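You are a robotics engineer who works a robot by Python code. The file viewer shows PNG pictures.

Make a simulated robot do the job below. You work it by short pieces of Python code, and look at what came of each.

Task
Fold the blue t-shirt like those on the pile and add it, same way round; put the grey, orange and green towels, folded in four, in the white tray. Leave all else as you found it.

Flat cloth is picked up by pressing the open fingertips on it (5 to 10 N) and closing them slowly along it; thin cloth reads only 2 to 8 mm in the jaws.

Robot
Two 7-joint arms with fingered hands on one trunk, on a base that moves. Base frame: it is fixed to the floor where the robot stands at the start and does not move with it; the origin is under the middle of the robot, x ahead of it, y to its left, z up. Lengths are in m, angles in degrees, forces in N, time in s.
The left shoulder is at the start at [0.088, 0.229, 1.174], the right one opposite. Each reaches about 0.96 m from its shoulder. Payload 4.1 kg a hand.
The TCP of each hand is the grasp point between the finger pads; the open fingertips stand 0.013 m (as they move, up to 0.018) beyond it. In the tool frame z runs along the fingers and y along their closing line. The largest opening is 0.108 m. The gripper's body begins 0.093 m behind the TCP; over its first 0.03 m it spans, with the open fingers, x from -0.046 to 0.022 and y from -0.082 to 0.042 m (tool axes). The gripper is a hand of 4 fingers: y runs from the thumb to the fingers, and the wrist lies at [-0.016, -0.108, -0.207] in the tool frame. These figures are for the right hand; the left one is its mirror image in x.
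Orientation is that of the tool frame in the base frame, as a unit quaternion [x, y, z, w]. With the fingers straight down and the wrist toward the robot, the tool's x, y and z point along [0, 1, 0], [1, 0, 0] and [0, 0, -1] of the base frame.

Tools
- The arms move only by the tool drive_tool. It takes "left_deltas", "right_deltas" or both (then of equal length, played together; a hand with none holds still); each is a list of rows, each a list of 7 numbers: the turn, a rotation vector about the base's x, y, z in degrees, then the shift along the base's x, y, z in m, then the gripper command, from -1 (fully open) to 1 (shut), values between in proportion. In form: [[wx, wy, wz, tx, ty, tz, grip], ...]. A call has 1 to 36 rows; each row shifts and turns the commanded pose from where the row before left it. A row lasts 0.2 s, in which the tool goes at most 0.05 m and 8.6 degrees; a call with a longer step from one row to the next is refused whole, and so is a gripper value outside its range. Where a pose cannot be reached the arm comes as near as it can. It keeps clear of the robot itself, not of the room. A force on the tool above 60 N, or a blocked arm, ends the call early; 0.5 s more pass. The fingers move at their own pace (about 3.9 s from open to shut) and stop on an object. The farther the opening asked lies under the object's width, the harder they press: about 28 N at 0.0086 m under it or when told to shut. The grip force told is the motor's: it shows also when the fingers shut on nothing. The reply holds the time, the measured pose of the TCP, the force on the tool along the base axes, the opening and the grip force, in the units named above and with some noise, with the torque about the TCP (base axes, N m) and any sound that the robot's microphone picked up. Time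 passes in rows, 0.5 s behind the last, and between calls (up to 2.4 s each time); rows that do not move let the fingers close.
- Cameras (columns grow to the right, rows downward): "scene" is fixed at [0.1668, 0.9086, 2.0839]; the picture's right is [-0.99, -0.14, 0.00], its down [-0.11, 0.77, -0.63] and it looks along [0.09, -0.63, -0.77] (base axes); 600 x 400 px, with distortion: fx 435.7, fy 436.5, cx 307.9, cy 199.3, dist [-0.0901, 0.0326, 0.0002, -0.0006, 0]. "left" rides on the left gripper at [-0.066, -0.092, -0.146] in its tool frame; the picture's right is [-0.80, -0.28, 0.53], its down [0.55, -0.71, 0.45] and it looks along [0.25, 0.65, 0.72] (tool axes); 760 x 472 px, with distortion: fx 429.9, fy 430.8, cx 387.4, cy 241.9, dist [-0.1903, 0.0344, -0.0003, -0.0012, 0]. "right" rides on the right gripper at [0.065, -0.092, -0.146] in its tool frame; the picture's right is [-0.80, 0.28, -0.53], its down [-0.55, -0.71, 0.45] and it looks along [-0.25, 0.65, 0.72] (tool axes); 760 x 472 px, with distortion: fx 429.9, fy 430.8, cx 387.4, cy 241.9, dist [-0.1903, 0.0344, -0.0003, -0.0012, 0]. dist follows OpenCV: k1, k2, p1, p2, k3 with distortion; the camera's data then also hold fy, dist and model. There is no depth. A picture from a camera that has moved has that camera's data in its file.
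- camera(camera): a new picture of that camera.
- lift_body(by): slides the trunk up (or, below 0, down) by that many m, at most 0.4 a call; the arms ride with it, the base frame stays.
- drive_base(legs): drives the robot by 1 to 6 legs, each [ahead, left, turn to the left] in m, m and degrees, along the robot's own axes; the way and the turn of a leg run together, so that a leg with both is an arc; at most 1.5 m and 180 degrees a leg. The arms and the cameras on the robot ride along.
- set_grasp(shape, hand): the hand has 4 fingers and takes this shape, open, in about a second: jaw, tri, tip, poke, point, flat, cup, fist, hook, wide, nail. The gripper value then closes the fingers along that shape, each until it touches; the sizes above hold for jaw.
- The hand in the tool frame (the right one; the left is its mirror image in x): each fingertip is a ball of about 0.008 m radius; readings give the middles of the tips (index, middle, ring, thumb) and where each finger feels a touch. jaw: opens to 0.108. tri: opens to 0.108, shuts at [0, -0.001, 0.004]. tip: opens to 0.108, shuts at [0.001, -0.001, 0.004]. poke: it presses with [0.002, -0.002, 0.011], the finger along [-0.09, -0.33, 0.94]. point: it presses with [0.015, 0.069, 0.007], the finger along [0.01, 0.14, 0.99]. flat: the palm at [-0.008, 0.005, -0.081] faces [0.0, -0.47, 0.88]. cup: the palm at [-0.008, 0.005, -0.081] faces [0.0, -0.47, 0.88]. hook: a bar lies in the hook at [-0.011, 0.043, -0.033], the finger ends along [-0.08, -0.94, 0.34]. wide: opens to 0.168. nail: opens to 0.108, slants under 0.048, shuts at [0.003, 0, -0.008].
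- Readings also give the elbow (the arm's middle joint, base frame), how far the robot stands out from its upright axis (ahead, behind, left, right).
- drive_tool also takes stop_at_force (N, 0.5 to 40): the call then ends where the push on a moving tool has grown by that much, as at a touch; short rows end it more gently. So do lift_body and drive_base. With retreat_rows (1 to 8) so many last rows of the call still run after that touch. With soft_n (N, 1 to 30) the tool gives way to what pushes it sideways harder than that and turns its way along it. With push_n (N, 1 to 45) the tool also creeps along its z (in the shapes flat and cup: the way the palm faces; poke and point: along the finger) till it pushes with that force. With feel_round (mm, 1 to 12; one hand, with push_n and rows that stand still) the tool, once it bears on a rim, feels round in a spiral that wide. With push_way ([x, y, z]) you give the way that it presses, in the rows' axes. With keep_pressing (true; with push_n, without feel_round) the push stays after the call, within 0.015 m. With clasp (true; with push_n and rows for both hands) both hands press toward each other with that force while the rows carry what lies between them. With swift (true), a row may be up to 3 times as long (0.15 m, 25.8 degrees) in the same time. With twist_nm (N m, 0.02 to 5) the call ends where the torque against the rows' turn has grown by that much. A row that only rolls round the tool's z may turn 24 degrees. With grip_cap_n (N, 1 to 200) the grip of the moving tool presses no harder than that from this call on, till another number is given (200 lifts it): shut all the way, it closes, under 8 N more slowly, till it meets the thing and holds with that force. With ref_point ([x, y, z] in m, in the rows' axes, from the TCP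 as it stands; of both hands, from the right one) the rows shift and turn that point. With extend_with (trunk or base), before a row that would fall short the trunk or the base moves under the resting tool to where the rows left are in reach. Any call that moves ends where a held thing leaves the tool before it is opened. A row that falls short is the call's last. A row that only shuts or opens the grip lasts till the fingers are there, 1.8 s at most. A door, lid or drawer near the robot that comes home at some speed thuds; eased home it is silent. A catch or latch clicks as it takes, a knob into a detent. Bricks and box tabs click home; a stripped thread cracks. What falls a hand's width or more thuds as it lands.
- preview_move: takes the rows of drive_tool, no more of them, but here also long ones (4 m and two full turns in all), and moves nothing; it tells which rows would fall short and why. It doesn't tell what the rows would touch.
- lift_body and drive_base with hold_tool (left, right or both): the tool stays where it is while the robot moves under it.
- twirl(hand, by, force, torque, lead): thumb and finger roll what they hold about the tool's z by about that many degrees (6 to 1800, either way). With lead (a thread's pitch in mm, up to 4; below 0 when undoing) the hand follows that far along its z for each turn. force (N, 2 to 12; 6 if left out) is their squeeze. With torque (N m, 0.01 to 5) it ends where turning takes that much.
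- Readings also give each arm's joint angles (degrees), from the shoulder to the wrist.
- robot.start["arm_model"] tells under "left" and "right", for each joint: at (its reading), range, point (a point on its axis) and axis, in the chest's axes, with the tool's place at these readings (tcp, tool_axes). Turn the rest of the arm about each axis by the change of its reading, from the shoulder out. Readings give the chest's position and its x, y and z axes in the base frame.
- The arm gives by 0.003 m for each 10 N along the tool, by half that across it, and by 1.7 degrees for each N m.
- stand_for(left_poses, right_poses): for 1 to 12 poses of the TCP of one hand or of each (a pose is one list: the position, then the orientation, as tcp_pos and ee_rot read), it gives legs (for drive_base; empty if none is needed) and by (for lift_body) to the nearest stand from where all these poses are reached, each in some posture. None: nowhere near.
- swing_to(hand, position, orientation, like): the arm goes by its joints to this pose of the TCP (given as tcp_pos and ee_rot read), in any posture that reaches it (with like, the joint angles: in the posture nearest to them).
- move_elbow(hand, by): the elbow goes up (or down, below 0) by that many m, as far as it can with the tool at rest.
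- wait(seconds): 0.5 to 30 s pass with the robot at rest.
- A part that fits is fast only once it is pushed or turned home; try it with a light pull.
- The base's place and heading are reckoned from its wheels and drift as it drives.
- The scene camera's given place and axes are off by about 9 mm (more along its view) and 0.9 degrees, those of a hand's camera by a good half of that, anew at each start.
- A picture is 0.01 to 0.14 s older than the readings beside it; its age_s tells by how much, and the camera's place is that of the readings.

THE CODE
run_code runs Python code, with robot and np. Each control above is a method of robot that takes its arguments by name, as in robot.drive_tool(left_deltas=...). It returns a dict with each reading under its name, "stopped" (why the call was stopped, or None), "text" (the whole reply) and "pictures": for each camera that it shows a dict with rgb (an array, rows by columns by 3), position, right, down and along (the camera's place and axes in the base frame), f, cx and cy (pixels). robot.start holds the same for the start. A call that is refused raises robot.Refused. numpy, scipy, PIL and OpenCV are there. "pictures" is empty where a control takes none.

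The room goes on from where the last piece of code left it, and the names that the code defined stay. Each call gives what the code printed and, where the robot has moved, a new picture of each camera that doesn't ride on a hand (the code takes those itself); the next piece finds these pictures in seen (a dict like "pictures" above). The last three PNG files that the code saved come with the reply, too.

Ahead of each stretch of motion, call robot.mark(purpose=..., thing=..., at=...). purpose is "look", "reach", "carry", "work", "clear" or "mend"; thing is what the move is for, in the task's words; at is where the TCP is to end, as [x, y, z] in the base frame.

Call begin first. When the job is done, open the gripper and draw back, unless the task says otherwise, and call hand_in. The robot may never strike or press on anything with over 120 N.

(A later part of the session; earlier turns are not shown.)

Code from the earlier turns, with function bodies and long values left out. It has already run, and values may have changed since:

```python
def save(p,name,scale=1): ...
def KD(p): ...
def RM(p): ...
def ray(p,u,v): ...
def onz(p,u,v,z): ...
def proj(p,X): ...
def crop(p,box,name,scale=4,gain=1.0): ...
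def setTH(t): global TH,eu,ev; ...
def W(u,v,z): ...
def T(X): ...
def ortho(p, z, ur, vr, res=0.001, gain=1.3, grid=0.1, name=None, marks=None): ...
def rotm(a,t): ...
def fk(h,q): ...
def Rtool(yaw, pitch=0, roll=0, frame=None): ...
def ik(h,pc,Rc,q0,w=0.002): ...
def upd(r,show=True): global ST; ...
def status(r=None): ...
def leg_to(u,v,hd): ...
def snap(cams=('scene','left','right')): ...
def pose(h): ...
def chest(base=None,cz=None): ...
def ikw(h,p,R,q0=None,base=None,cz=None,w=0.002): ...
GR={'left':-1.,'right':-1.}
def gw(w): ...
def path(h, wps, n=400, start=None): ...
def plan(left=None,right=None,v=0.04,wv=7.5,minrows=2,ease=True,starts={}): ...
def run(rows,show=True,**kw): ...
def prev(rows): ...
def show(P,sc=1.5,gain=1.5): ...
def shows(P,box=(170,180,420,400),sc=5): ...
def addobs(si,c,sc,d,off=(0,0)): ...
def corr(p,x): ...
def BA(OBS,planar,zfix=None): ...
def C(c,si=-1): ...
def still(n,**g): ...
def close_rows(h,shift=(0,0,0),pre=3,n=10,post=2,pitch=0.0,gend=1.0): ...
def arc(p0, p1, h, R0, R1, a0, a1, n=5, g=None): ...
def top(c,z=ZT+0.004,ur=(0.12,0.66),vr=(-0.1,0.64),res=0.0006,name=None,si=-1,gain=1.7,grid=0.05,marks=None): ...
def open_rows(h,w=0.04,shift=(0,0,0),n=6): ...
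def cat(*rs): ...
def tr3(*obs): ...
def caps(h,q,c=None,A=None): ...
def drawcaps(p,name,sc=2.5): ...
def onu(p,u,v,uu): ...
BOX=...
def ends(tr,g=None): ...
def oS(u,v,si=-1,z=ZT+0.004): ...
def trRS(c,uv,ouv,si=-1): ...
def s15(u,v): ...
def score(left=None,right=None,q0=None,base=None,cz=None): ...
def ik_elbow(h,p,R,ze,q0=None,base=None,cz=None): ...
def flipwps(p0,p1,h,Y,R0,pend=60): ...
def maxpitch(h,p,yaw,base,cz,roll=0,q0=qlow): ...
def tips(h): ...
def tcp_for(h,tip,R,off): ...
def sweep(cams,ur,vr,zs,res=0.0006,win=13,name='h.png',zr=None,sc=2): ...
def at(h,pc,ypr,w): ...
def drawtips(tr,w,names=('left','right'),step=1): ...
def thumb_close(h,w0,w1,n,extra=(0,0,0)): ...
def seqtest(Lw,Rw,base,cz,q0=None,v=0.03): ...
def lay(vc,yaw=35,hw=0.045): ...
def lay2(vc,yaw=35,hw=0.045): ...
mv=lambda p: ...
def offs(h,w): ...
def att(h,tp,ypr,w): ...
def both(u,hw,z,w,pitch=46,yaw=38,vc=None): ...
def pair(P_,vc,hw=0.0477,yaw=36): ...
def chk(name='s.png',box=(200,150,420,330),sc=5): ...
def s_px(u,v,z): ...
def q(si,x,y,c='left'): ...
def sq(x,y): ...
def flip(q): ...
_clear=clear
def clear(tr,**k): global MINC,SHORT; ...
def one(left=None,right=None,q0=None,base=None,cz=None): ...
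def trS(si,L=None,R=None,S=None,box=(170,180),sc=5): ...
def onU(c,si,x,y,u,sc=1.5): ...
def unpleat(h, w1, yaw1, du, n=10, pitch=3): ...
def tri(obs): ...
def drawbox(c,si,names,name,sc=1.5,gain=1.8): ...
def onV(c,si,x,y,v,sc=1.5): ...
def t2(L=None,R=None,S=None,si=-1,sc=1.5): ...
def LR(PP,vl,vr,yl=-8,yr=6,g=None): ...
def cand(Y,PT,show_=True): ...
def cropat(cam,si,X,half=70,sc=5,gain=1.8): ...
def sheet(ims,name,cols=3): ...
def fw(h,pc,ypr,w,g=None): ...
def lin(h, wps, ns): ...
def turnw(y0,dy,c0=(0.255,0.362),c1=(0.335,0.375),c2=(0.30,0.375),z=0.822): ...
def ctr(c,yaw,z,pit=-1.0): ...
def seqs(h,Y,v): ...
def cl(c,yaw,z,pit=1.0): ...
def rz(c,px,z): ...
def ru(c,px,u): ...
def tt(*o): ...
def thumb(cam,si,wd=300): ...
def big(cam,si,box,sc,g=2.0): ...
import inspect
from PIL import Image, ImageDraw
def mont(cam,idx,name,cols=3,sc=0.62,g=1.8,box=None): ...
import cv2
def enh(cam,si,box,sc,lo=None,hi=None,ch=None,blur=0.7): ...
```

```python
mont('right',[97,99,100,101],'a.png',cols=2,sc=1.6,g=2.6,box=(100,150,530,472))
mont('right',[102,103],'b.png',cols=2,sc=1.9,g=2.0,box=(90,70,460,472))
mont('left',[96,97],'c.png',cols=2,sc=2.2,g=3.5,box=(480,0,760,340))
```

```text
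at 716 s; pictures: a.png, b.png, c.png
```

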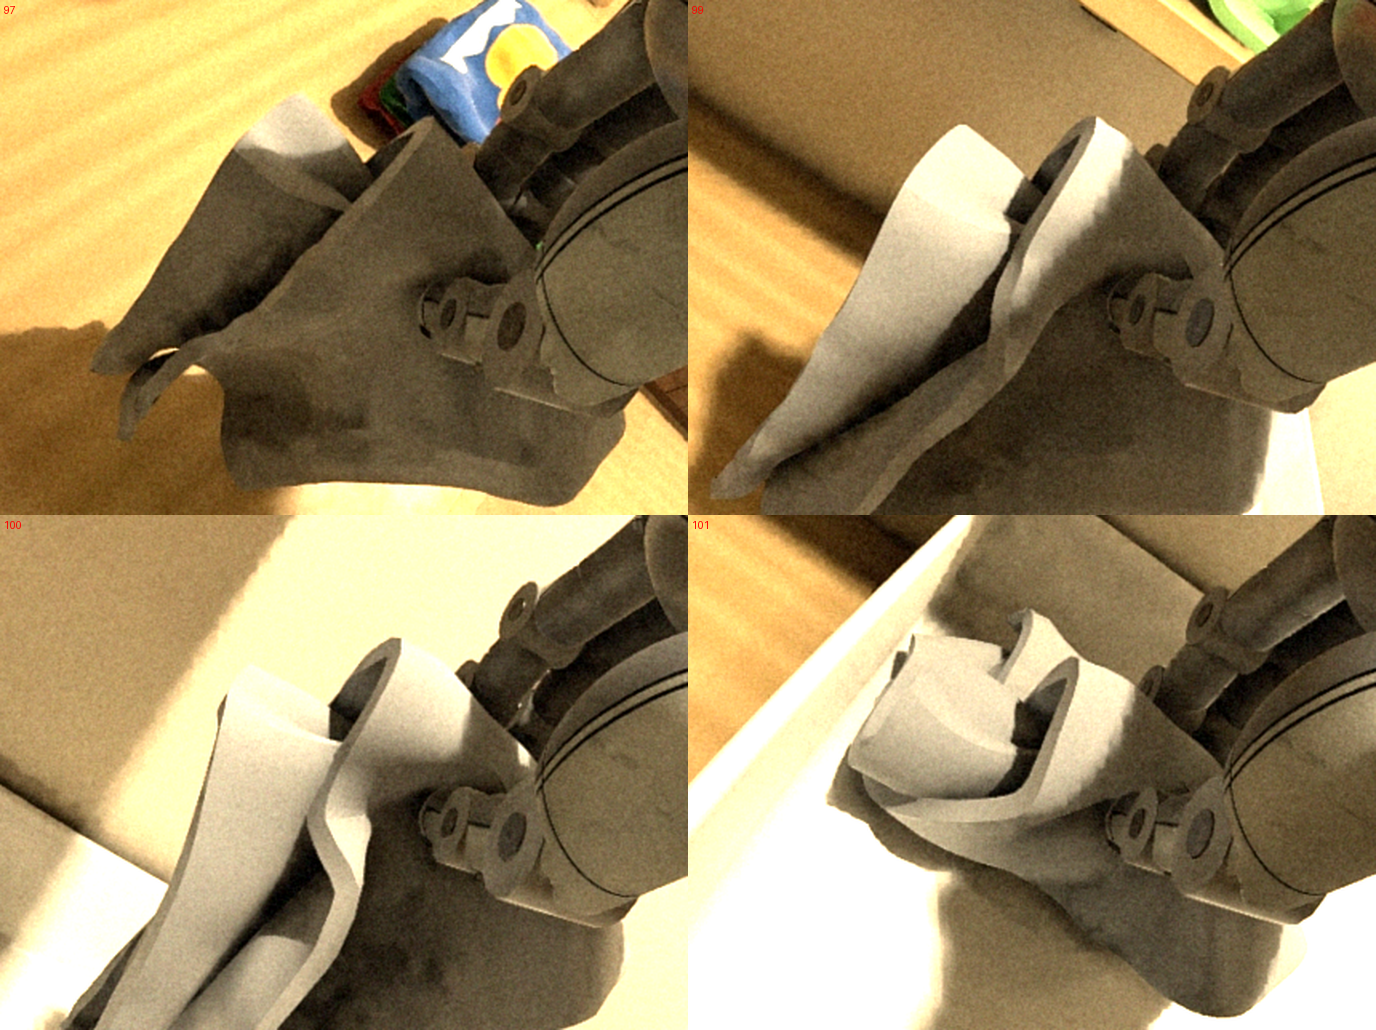

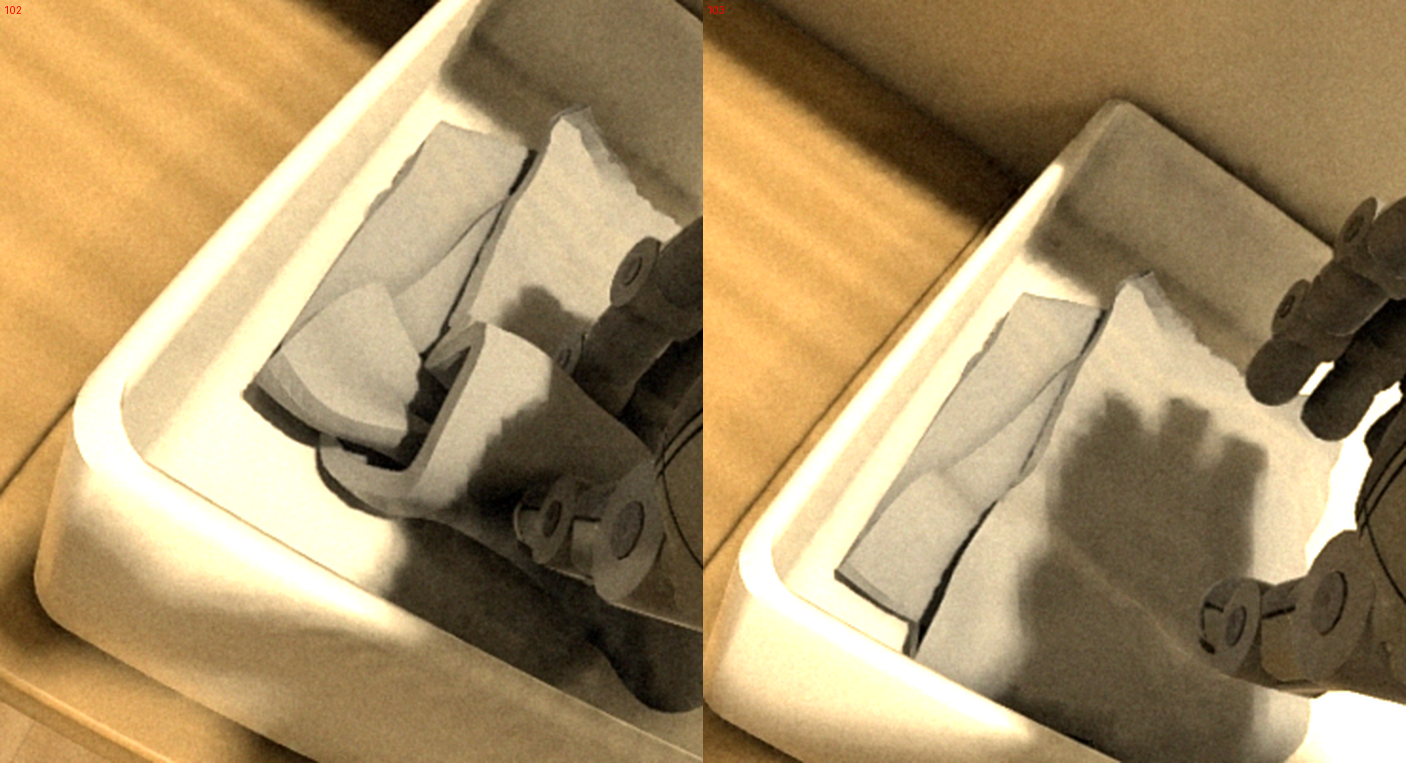

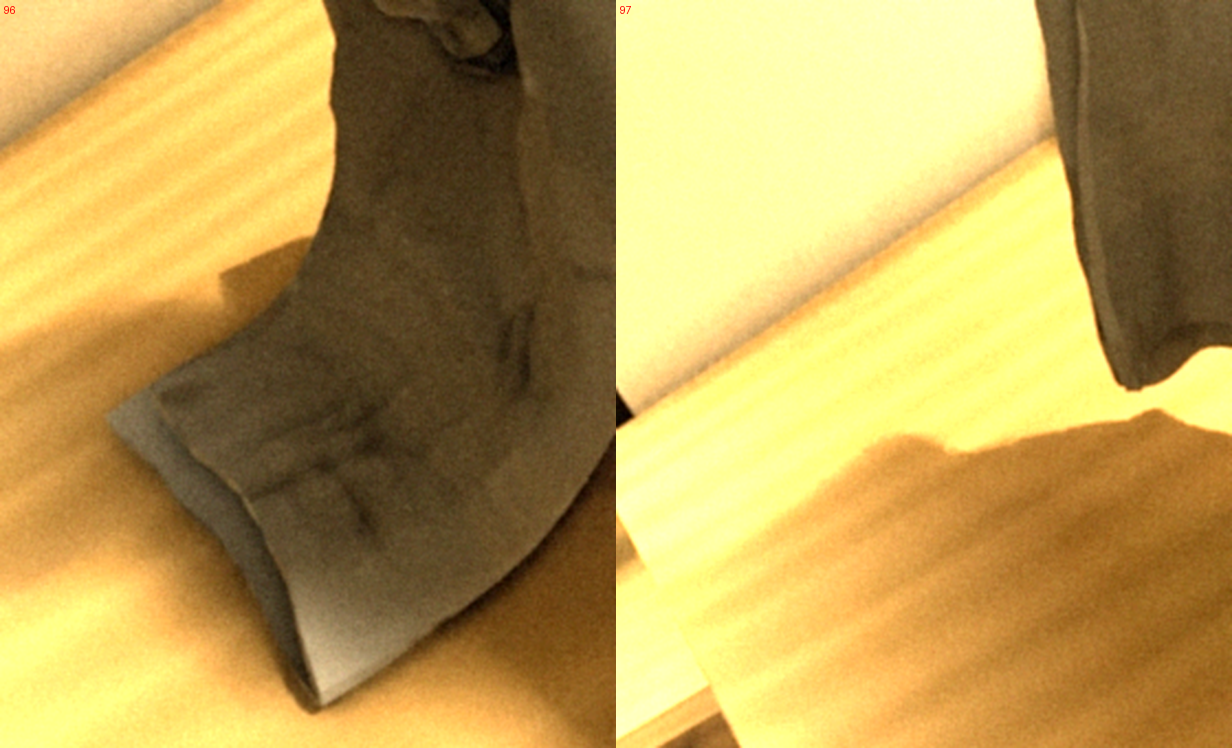

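```python
top('right',z=0.822,ur=(0.16,0.52),vr=(0.08,0.62),res=0.0005,name='a.png',si=94,gain=2.6,grid=0.05)
top('left',z=0.822,ur=(0.16,0.52),vr=(0.08,0.62),res=0.0005,name='b.png',si=94,gain=2.6,grid=0.05)
top('right',z=0.832,ur=(0.30,0.60),vr=(-0.44,-0.18),res=0.0003,name='c.png',si=103,gain=2.0,grid=0.02)
```

```text
at 716 s; pictures: a.png, b.png, c.png
```

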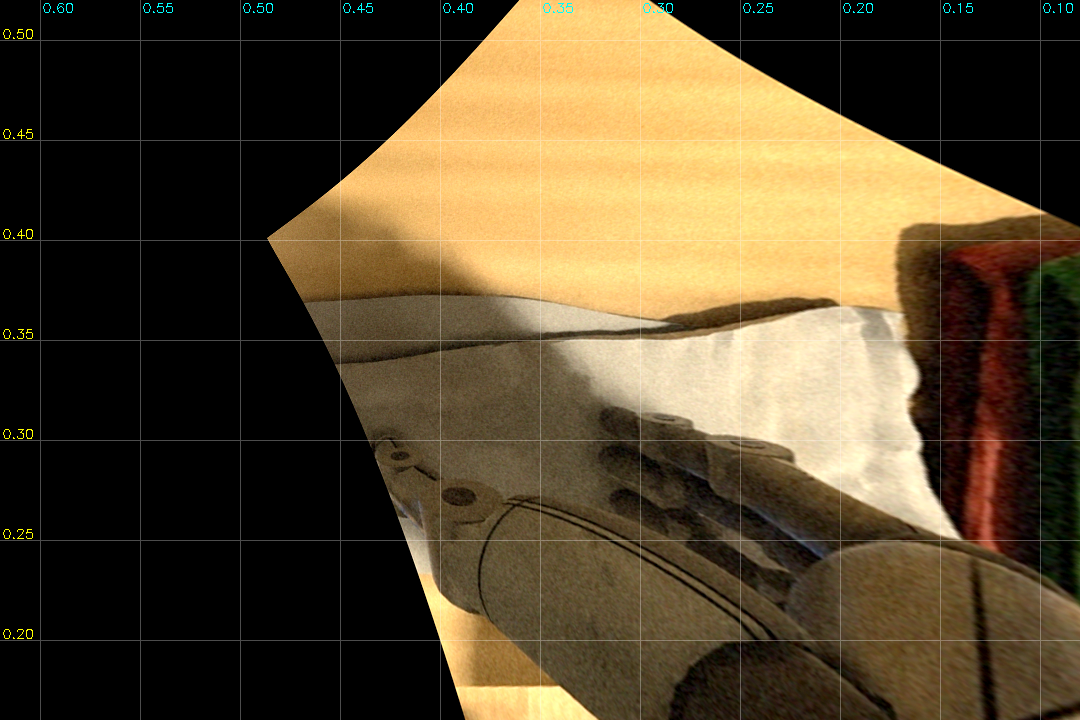

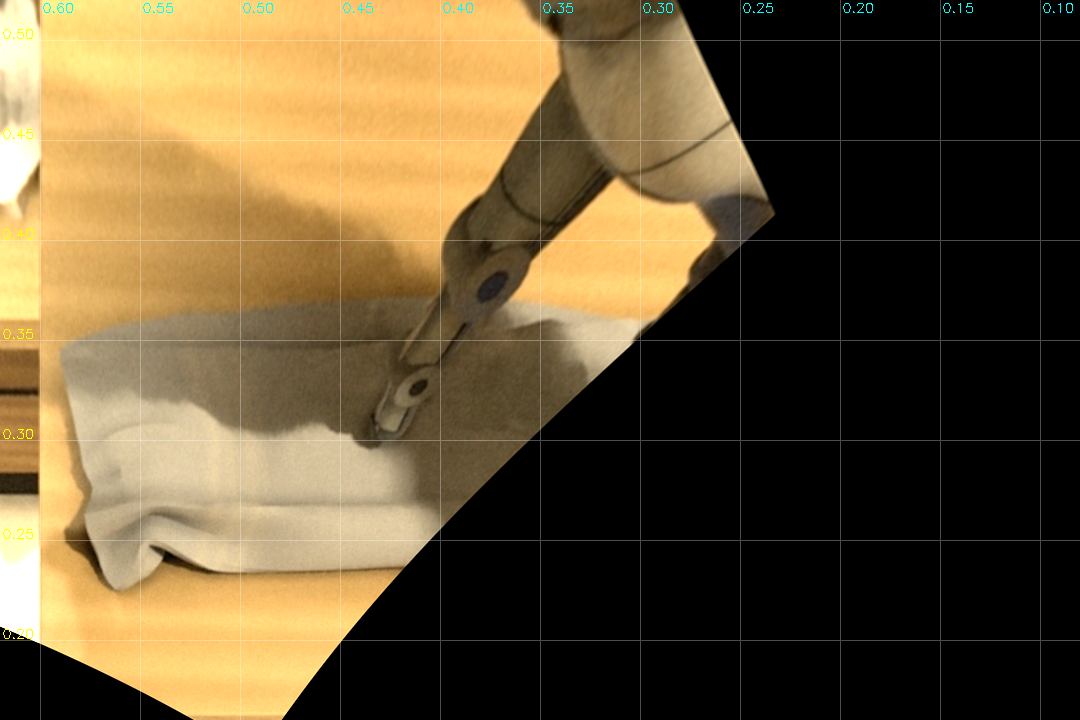

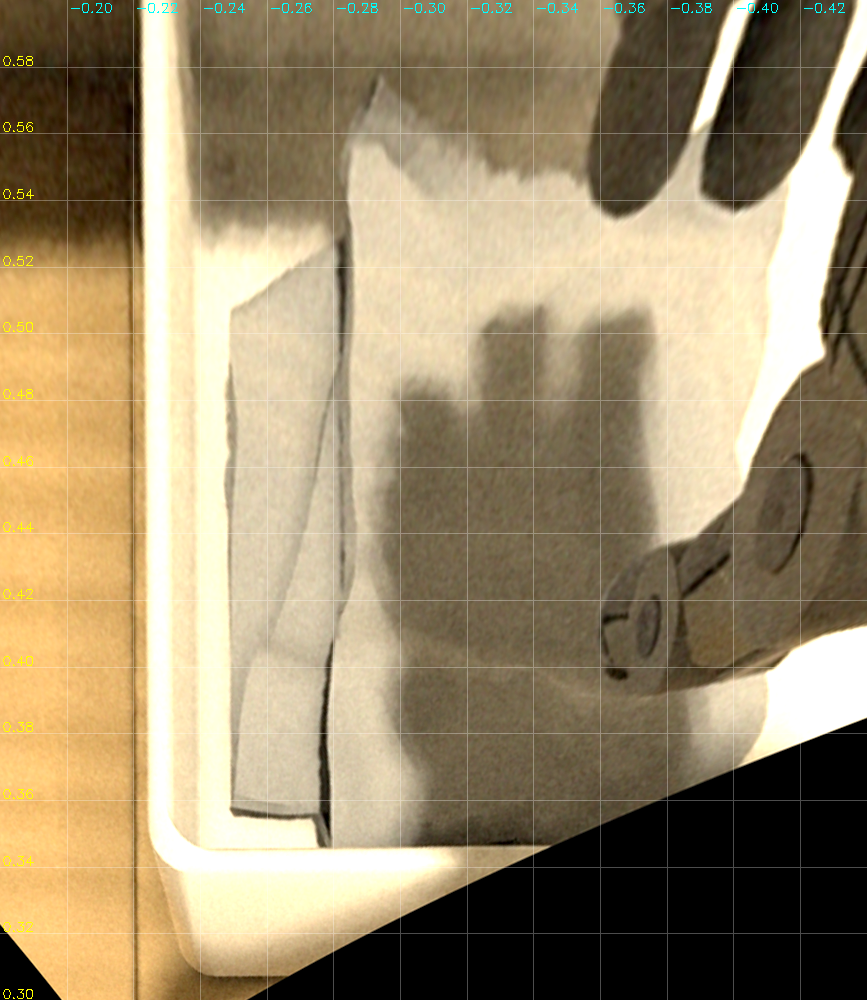

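```python
BOX.pop('towels',None)
BOX['trayL']=([0.315,-0.237,0.81],[0.60,-0.227,0.889])
BOX['trayF']=([0.315,-0.564,0.81],[0.325,-0.227,0.889])
BOX['trayR']=([0.315,-0.566,0.81],[0.60,-0.557,0.889])
BOX['trayB']=([0.591,-0.564,0.81],[0.60,-0.227,0.889])
rows,tr=plan(right=[((0.385,-0.40,0.95),Rtool(-4,2,2),gw(0.075)),((0.404,-0.312,0.895),Rtool(-4,0,0),gw(0.098))],v=0.028)
clear(tr); print(MINC)
r=prev(rows)
print(type(rows), len(rows['right_deltas']) if isinstance(rows,dict) else len(rows))
```

```text
n 10 short {} {('right', 'shelf'): ((0.016), 'wrist', 9)} {'right': array([  53.,   55.,  -49.,   88., -131.,   66., -134.])}
0.016
9 rows; every row is in reach
right fingertips at the last pose, as now bent (base frame): [[0.508, -0.159, 0.891], [0.513, -0.177, 0.891], [0.518, -0.194, 0.895], [0.448, -0.186, 0.892]]
<class 'dict'> 9
at 716 s; pictures: scene
```

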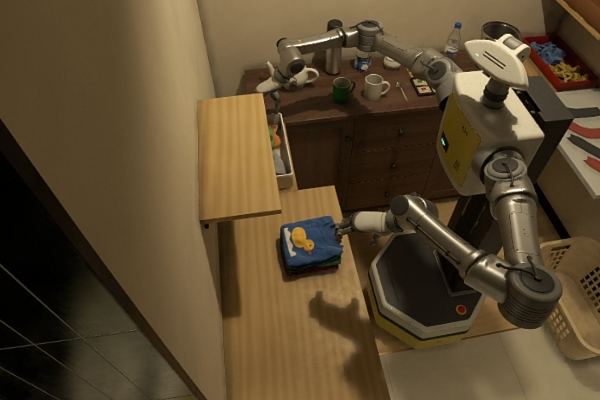

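```python
q=None
for p,pos in [(0,(0.404,-0.312,0.84)),(15,(0.42,-0.312,0.89)),(30,(0.44,-0.312,0.93)),(35,(0.47,-0.312,0.95)),(35,(0.50,-0.312,0.955)),(40,(0.51,-0.312,0.955)),(35,(0.48,-0.312,0.92)),(25,(0.45,-0.312,0.88)),(15,(0.44,-0.312,0.85)),(14,(0.41,-0.32,0.972)),(25,(0.41,-0.32,0.972)),(14,(0.47,-0.32,0.925)),(25,(0.47,-0.32,0.925)),(14,(0.505,-0.32,0.89)),(22,(0.505,-0.32,0.89))]:
    rows_,tr_=plan(right=[((0.385,-0.40,0.95),Rtool(-4,2,2),gw(0.075)),((0.39,-0.33,0.885),Rtool(-4,5,0),gw(0.02)),(pos,Rtool(-4,p,0),gw(0.02))],v=0.02)
    tl={k:(v[-1:] if hasattr(v,'__len__') else v) for k,v in tr_.items()} if isinstance(tr_,dict) else tr_
    print(p,pos,end=' ')
    try: clear(tr_)
    except Exception as e: print(e)
print(type(tr_), tr_.keys() if isinstance(tr_,dict) else len(tr_))
```

```text
0 (0.404, -0.312, 0.84) n 15 short {} {('right', 'shelf'): ((0.04), 'wrist', 14), ('right', 'trayL'): ((0.057), 'fing', 13), ('right', 'trayF'): ((0.049), 'palm', 14)} {'right': array([  50.,   52.,  -50.,   85., -135.,   62., -133.])}
15 (0.42, -0.312, 0.89) n 15 short {} {('right', 'shelf'): ((0.044), 'palm', 6)} {'right': array([  48.,   56.,  -46.,   96., -150.,   60., -123.])}
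30 (0.44, -0.312, 0.93) n 17 short {'right': ((0.002), (2.2), 16)} {('right', 'shelf'): ((0.043), 'palm', 6)} {'right': array([  50.,   59.,  -51.,  101., -163.,   56., -110.])}
35 (0.47, -0.312, 0.95) n 19 short {'right': ((0.004), (4.4), 18)} {('right', 'shelf'): ((0.044), 'palm', 6)} {'right': array([  37.,   48.,  -26.,   97., -163.,   52., -134.])}
35 (0.5, -0.312, 0.955) n 20 short {'right': ((0.003), (3.6), 19)} {('right', 'shelf'): ((0.027), 'wrist', 19)} {'right': array([  52.,   54.,  -47.,   91., -163.,   49., -117.])}
40 (0.51, -0.312, 0.955) n 20 short {'right': ((0.005), (5.1), 19)} {('right', 'shelf'): ((0.043), 'palm', 6)} {'right': array([  30.,   24.,    2.,   88., -163.,   42., -171.])}
35 (0.48, -0.312, 0.92) n 18 short {'right': ((0.004), (4.8), 17)} {('right', 'shelf'): ((0.043), 'palm', 6)} {'right': array([  26.,   23.,    2.,   92., -163.,   46., -171.])}
25 (0.45, -0.312, 0.88) n 16 short {} {('right', 'shelf'): ((0.043), 'palm', 6)} {'right': array([  56.,   57.,  -63.,   95., -163.,   52., -104.])}
15 (0.44, -0.312, 0.85) n 16 short {} {('right', 'shelf'): ((0.043), 'palm', 6), ('right', 'trayL'): ((0.056), 'fing', 14), ('right', 'trayF'): ((0.049), 'palm', 15)} {'right': array([  47.,   52.,  -48.,   89., -153.,   55., -124.])}
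14 (0.41, -0.32, 0.972) n 17 short {} {('right', 'shelf'): ((0.026), 'palm', 16)} {'right': array([  53.,   61.,  -44.,  100., -140.,   66., -126.])}
25 (0.41, -0.32, 0.972) n 18 short {} {('right', 'shelf'): ((0.04), 'palm', 17)} {'right': array([  47.,   62.,  -42.,  108., -155.,   63., -118.])}
14 (0.47, -0.32, 0.925) n 18 short {} {('right', 'shelf'): ((0.004), 'wrist', 17)} {'right': array([  54.,   54.,  -46.,   85., -143.,   57., -131.])}
25 (0.47, -0.32, 0.925) n 18 short {} {('right', 'shelf'): ((0.04), 'wrist', 17)} {'right': array([  50.,   55.,  -47.,   93., -158.,   54., -119.])}
14 (0.505, -0.32, 0.89) n 19 short {} {('right', 'shelf'): ((-0.007), 'wrist', 18), ('right', 'wall'): ((0.055), 'fing', 18), ('right', 'trayB'): ((0.045), 'fing', 18)} {'right': array([  55.,   48.,  -48.,   74., -143.,   51., -135.])}
22 (0.505, -0.32, 0.89) n 19 short {} {('right', 'shelf'): ((0.017), 'wrist', 18), ('right', 'trayB'): ((0.051), 'fing', 18)} {'right': array([  51.,   49.,  -47.,   80., -155.,   48., -126.])}
<class 'dict'> dict_keys(['right'])
at 716 s; pictures: none, as the robot has not moved
```

```python
import io
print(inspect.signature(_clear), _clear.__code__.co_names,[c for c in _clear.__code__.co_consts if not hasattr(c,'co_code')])
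for cz in [1.21,1.15,1.10]:
  for yaw in [-4,-12]:
    for p,pos in [(32,(0.50,-0.312,0.945))]:
        rows_,tr_=plan(right=[((0.385,-0.40,0.95),Rtool(-4,2,2),gw(0.075)),((0.404,-0.312,0.84),Rtool(yaw,0,0),gw(0.02)),(pos,Rtool(yaw,p,0),gw(0.02))],v=0.02)
        print(cz,yaw,p,end=' ')
        try: clear(tr_,cz=cz)
        except Exception as e: print(e)
```

```text
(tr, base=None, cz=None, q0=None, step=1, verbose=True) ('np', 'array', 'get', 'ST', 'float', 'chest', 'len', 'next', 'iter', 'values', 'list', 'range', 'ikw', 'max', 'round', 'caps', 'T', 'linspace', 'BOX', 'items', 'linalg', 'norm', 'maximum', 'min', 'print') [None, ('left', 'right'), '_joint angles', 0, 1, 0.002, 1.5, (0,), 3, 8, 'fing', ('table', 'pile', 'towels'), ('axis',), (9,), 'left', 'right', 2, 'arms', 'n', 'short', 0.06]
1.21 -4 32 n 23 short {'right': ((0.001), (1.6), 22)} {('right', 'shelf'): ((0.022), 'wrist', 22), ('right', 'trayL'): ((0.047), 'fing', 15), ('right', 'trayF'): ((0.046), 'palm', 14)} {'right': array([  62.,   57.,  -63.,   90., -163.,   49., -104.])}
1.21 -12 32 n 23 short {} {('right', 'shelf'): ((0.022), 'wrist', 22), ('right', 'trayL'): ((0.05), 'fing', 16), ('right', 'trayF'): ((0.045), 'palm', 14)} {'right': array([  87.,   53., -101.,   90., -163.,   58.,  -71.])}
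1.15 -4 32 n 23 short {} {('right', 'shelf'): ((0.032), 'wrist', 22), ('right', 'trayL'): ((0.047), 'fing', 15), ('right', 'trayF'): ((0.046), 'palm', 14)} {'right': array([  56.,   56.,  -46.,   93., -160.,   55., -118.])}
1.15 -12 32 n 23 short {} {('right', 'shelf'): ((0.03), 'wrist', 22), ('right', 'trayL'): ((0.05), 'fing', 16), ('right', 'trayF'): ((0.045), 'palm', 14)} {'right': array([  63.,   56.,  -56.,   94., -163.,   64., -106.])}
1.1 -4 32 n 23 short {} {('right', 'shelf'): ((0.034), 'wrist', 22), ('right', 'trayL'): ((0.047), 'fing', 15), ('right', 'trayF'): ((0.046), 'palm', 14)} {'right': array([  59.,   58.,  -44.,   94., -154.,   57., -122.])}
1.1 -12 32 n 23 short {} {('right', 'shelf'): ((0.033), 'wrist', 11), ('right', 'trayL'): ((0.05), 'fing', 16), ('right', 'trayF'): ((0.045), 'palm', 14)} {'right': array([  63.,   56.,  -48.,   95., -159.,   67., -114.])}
at 716 s; pictures: none, as the robot has not moved
```

```python
robot.mark(purpose="mend",thing="grey towel",at=list(map(float,W(0.404,-0.312,0.88))))
r=robot.lift_body(by=-0.055); upd(r); status()
rows,tr=plan(right=[((0.39,-0.41,0.915),Rtool(-4,1,2),gw(0.075)),((0.404,-0.312,0.885),Rtool(-4,0,0),gw(0.098))],v=0.028)
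clear(tr)
r=prev(rows)
if MINC>0.01 and 'every row' in r['text']:
    run(rows)
    P=snap(); show(P)
    print(np.round(tips('right'),4))
```

```text
t=717.4 stopped=None
 L uvz=[0.1784 0.1673 0.9718] w=0.0801 gf=0.1 F=[-1.2 -1.1 -1.9] q=[  76   90  -73  140 -128   51 -113] elb=[-0.07  0.53  1.25]
 R uvz=[ 0.3741 -0.4956  0.9098] w=0.0488 gf=0.1 F=[0.  2.1 0.1] q=[  44   76  -39   83 -106   55 -158] elb=[-0.05 -0.63  1.12]
 base uv=[-0.303 -0.051] hd=17.5 chest z=1.156
t=717.4 stopped=None
 L uvz=[0.1784 0.1673 0.9718] w=0.0801 gf=0.1 F=[-1.2 -1.1 -1.9] q=[  76   90  -73  140 -128   51 -113] elb=[-0.07  0.53  1.25]
 R uvz=[ 0.3741 -0.4956  0.9098] w=0.0488 gf=0.1 F=[0.  2.1 0.1] q=[  44   76  -39   83 -106   55 -158] elb=[-0.05 -0.63  1.12]
 base uv=[-0.303 -0.051] hd=17.5 chest z=1.156
n 10 short {} {('right', 'shelf'): ((0.018), 'wrist', 9), ('right', 'trayR'): ((0.039), 'fing', 0)} {'right': array([  56.,   57.,  -47.,   89., -128.,   70., -134.])}
9 rows; every row is in reach
right fingertips at the last pose, as now bent (base frame): [[0.509, -0.159, 0.88], [0.515, -0.177, 0.88], [0.519, -0.194, 0.884], [0.449, -0.186, 0.881]]
t=720.1 stopped=None
 L uvz=[0.1781 0.1684 0.9713] w=0.0801 gf=0.1 F=[-0.6 -1.2 -1.8] q=[  76   90  -73  140 -128   51 -113] elb=[-0.07  0.53  1.25]
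 R uvz=[ 0.405  -0.3115  0.8844] w=0.0986 gf=0.0 F=[1.1 0.1 1.3] q=[  57   58  -48   90 -128   69 -133] elb=[ 0.05 -0.55  1.09]
 base uv=[-0.303 -0.051] hd=17.5 chest z=1.156
snap 185
[[ 0.4628 -0.3065  0.8799]
 [ 0.4591 -0.3243  0.8811]
 [ 0.4594 -0.3437  0.8839]
 [ 0.3473 -0.3152  0.8807]]
at 720 s; pictures: scene, l.png, r.png
```

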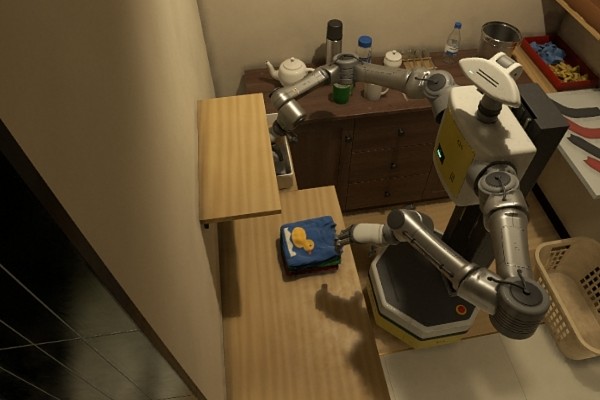

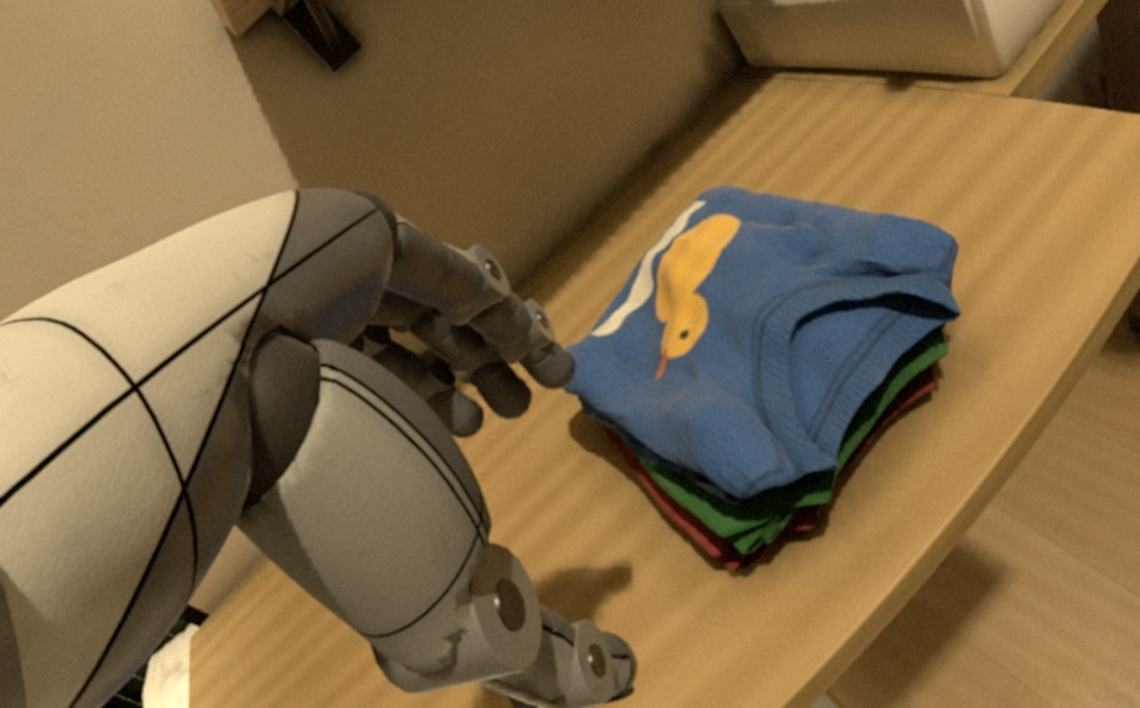

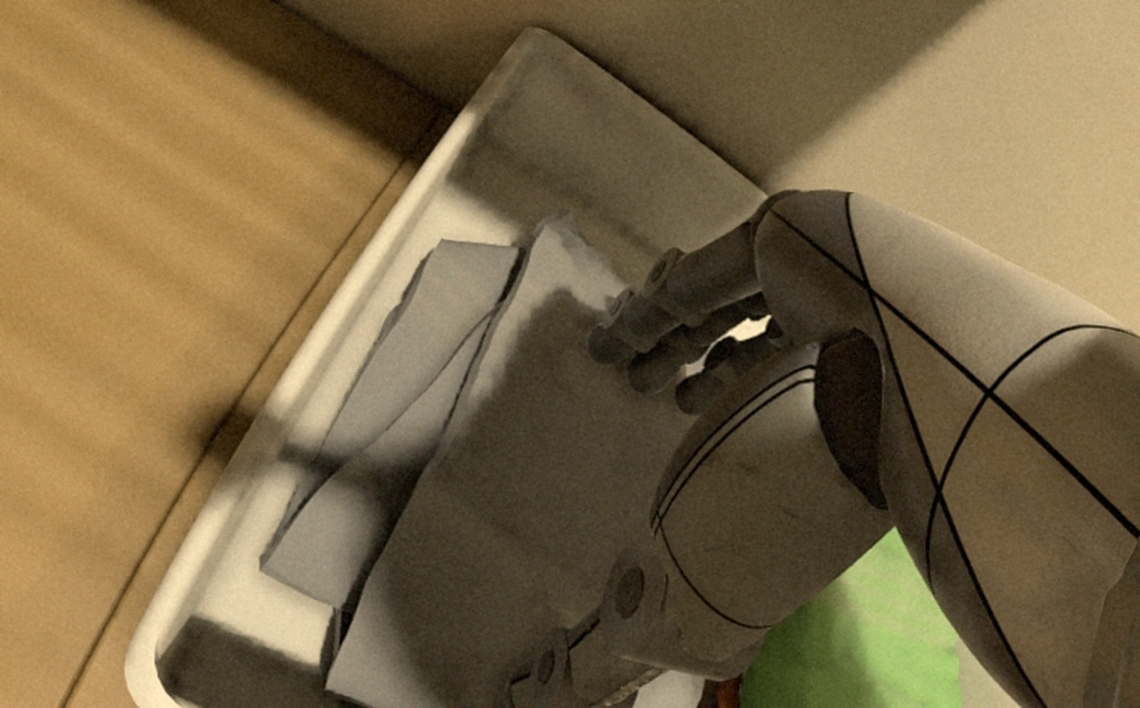

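```python
big('right',185,(150,120,420,472),3.4,2.3).save('a.png')
top('right',z=0.834,ur=(0.30,0.60),vr=(-0.40,-0.20),res=0.0003,name='b.png',si=185,gain=2.4,grid=0.02)
big('right',185,(250,130,400,240),8,2.3).save('c.png')
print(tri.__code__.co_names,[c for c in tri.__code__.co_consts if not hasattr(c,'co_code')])
```

```text
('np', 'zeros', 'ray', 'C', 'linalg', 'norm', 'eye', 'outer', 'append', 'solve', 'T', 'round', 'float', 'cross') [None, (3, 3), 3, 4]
at 720 s; pictures: a.png, b.png, c.png
```

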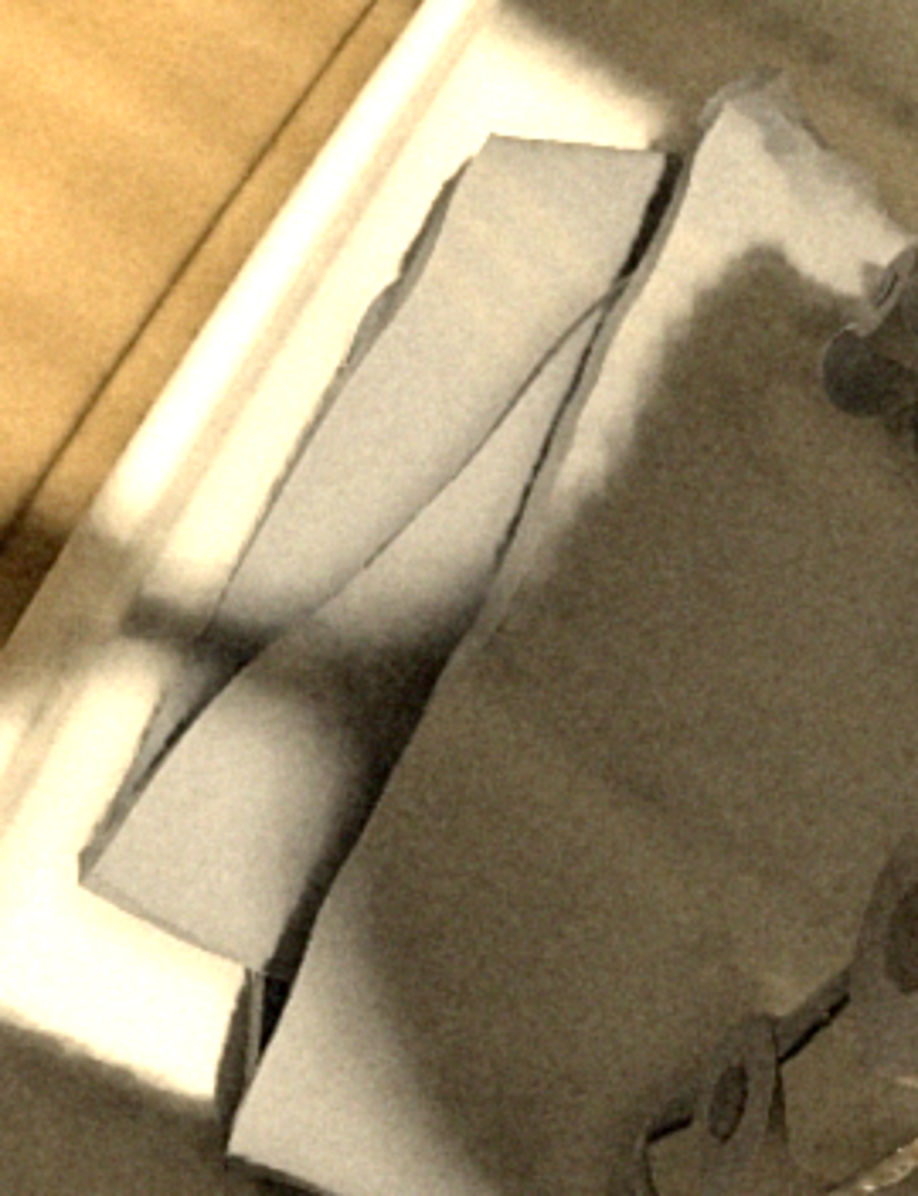

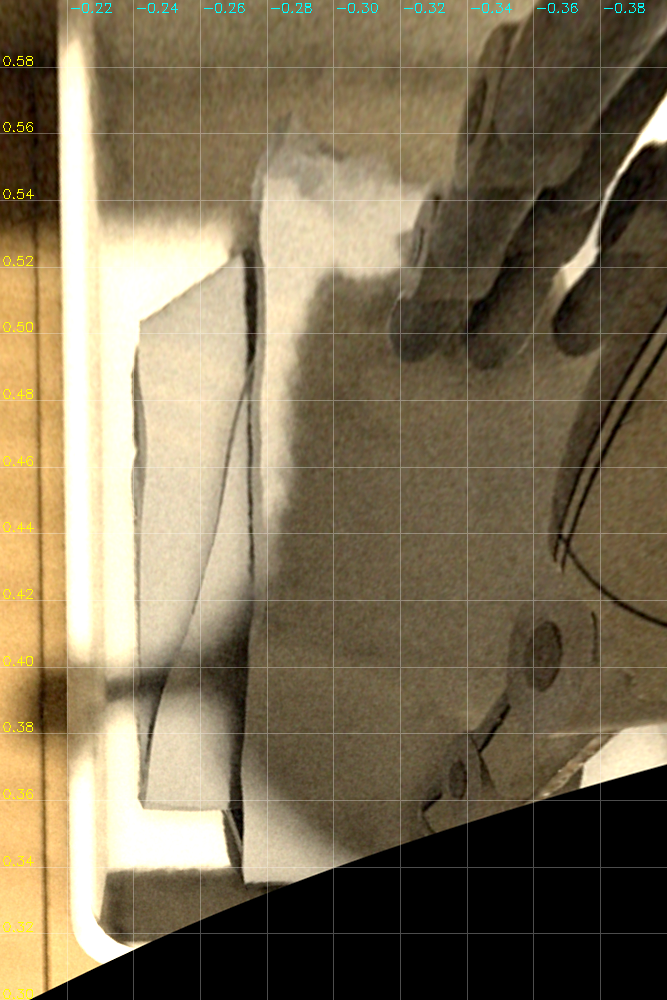

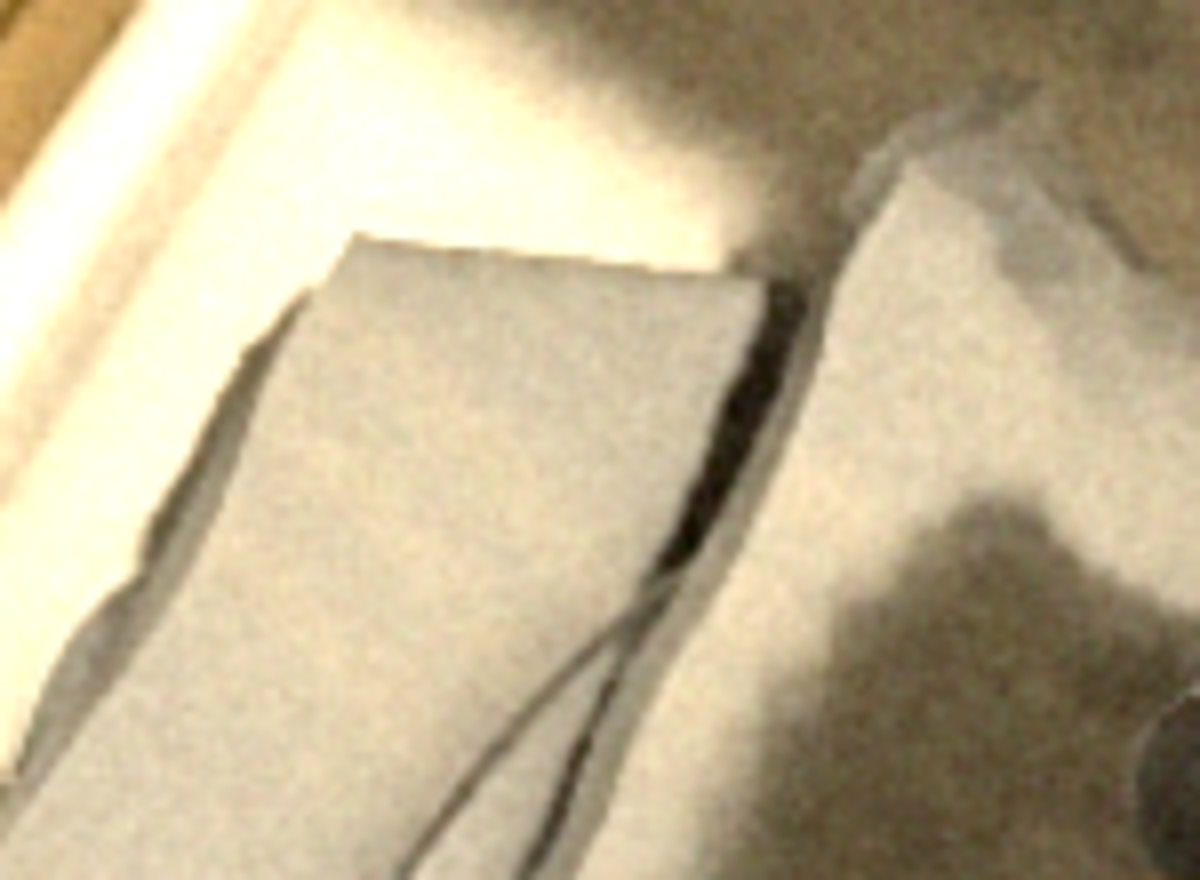

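```python
robot.mark(purpose="mend",thing="grey towel",at=list(map(float,W(0.409,-0.308,0.84))))
rows,tr=lin('right',[((0.409,-0.308,0.858),Rtool(-4,-1,0),gw(0.096)),((0.409,-0.308,0.849),Rtool(-4,-1,0),gw(0.096))],[2,2])
run(rows)
g=GR['right']
r=run({'right_deltas':[[0,0,0,0,0,0,g]]*5},push_n=7,push_way=[0,0,-1])
print(np.round(tips('right'),4))
print(r['text'][-900:] if r else '')
P=snap(('right',)); big('right',-1,(100,100,620,472),2.2,2.3).save('r.png')
```

```text
t=721.4 stopped=None
 L uvz=[0.1779 0.1684 0.9714] w=0.0801 gf=0.0 F=[-0.5 -1.2 -1.9] q=[  76   90  -73  140 -128   51 -114] elb=[-0.07  0.53  1.25]
 R uvz=[ 0.4092 -0.3084  0.8492] w=0.0947 gf=0.0 F=[ 0.4 -0.4  2.7] q=[  55   55  -49   87 -130   67 -134] elb=[ 0.05 -0.54  1.07]
 base uv=[-0.303 -0.051] hd=17.5 chest z=1.155
t=722.7 stopped=None
 L uvz=[0.1778 0.1684 0.9713] w=0.0801 gf=0.2 F=[-0.6 -1.  -1.8] q=[  76   90  -73  140 -128   51 -114] elb=[-0.07  0.53  1.25]
 R uvz=[ 0.4097 -0.3083  0.8458] w=0.0934 gf=0.1 F=[ 0.5 -0.8  4.8] q=[  55   55  -49   87 -130   67 -134] elb=[ 0.05 -0.54  1.07]
 base uv=[-0.303 -0.051] hd=17.5 chest z=1.155
[[ 0.4663 -0.3028  0.8413]
 [ 0.4644 -0.3227  0.8418]
 [ 0.4643 -0.3395  0.8466]
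 [ 0.3543 -0.3118  0.8447]]
nt angles: [75.8, 89.9, -72.6, 140.3, -127.6, 50.8, -113.5]
left_elbow: [-0.228, 0.488, 1.252]
right_tcp_pos: [0.4837, -0.17, 0.8458]
right_ee_rot: [0.618, 0.786, -0.004, -0.003]
right_wrist_force: [0.5, -0.8, 4.8]
right_mean force: [0.43, -0.59, 3.6]
right_moment: [0.12, -0.28, 0.21]
right_grip_width: 0.0934
right_gripper_force: 0.1
right_shape: jaw
right_fingertips: [[0.0094, 0.0562, 0.0039], [-0.0106, 0.0556, 0.0034], [-0.0274, 0.0567, -0.0014], [-0.0073, -0.055, 0.0017]]
right_joint angles: [54.7, 55.2, -49.0, 87.1, -130.3, 66.9, -134.1]
right_elbow: [0.215, -0.5, 1.07]
right joints allow a turn about the tool's z of: [140.0, -20.0]
trunk travel left (down, up): [-0.663, 0.277]
robot x, y, heading: [-0.2737, -0.1399, 17.5]
stands out: [0.79, 0.29, 0.66, 0.57]
chest position: [-0.2712, -0.1356, 1.1555]
chest axes: [[0.9539, 0.3, -0.0032], [-0.3, 0.9539, -0.0003], [0.003, 0.0013, 1.0]]
snap 186
at 723 s; pictures: scene, r.png
```

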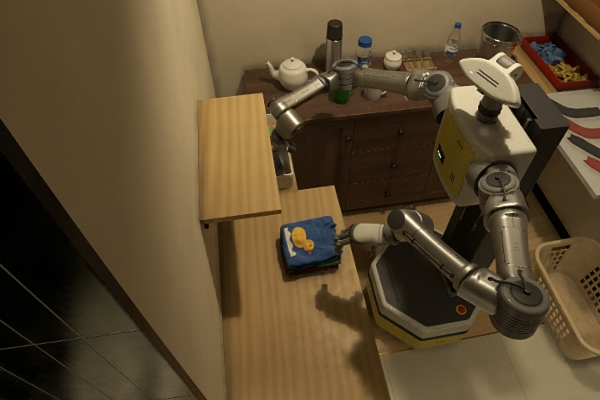

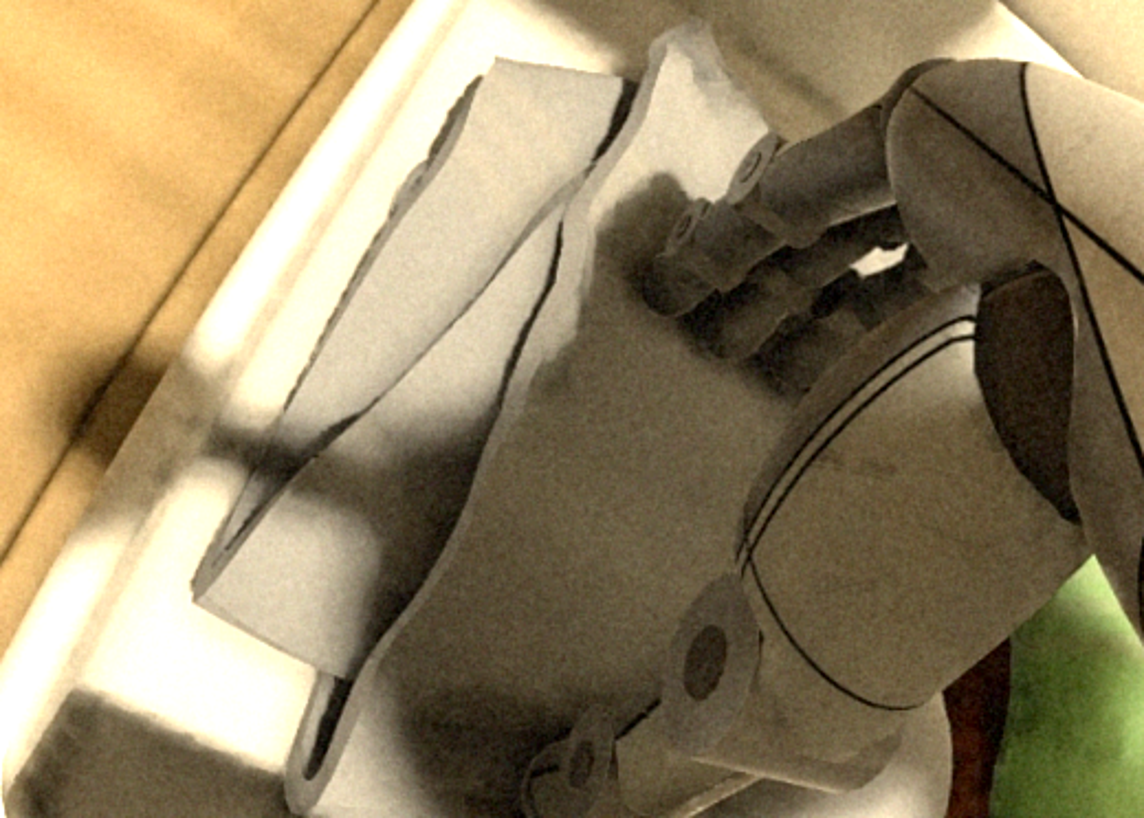

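```python
g0=GR['right']; g1=gw(0.004)
ax=np.array(W(0,1,0))-np.array(W(0,0,0))
# pitch +1.5 deg : use Rtool difference
from scipy.spatial.transform import Rotation as Rot
dR=np.degrees(Rot.from_matrix(Rtool(-4,0.7,0)@Rtool(-4,-1,0).T).as_rotvec())
rows=[[*(dR/3),0,0,0,g0] for _ in range(3)]+[[0,0,0,0,0,0,g0]]*3
n=18
rows+=[[0,0,0,0,0,0,float(g0+(g1-g0)*(i+1)/n)] for i in range(n)]+[[0,0,0,0,0,0,g1]]*2
r=run({'right_deltas':[list(map(float,x)) for x in rows]},push_n=7,push_way=[0,0,-1],grip_cap_n=18)
print(np.round(tips('right'),4))
P=snap(('right',)); big('right',-1,(100,100,620,472),2.2,2.3).save('r.png')
```

```text
t=730.0 stopped=None
 L uvz=[0.1776 0.1687 0.9714] w=0.0801 gf=0.1 F=[-0.5 -0.8 -1.7] q=[  76   90  -73  140 -128   51 -114] elb=[-0.07  0.53  1.25]
 R uvz=[ 0.4095 -0.3078  0.8442] w=0.0218 gf=17.9 F=[1.8 0.2 7.2] q=[  54   56  -49   88 -132   66 -133] elb=[ 0.05 -0.54  1.07]
 base uv=[-0.303 -0.051] hd=17.5 chest z=1.155
[[ 0.4283 -0.3014  0.8414]
 [ 0.4273 -0.3197  0.84  ]
 [ 0.4244 -0.3364  0.8443]
 [ 0.3957 -0.3071  0.8417]]
snap 187
at 730 s; pictures: scene, r.png
```

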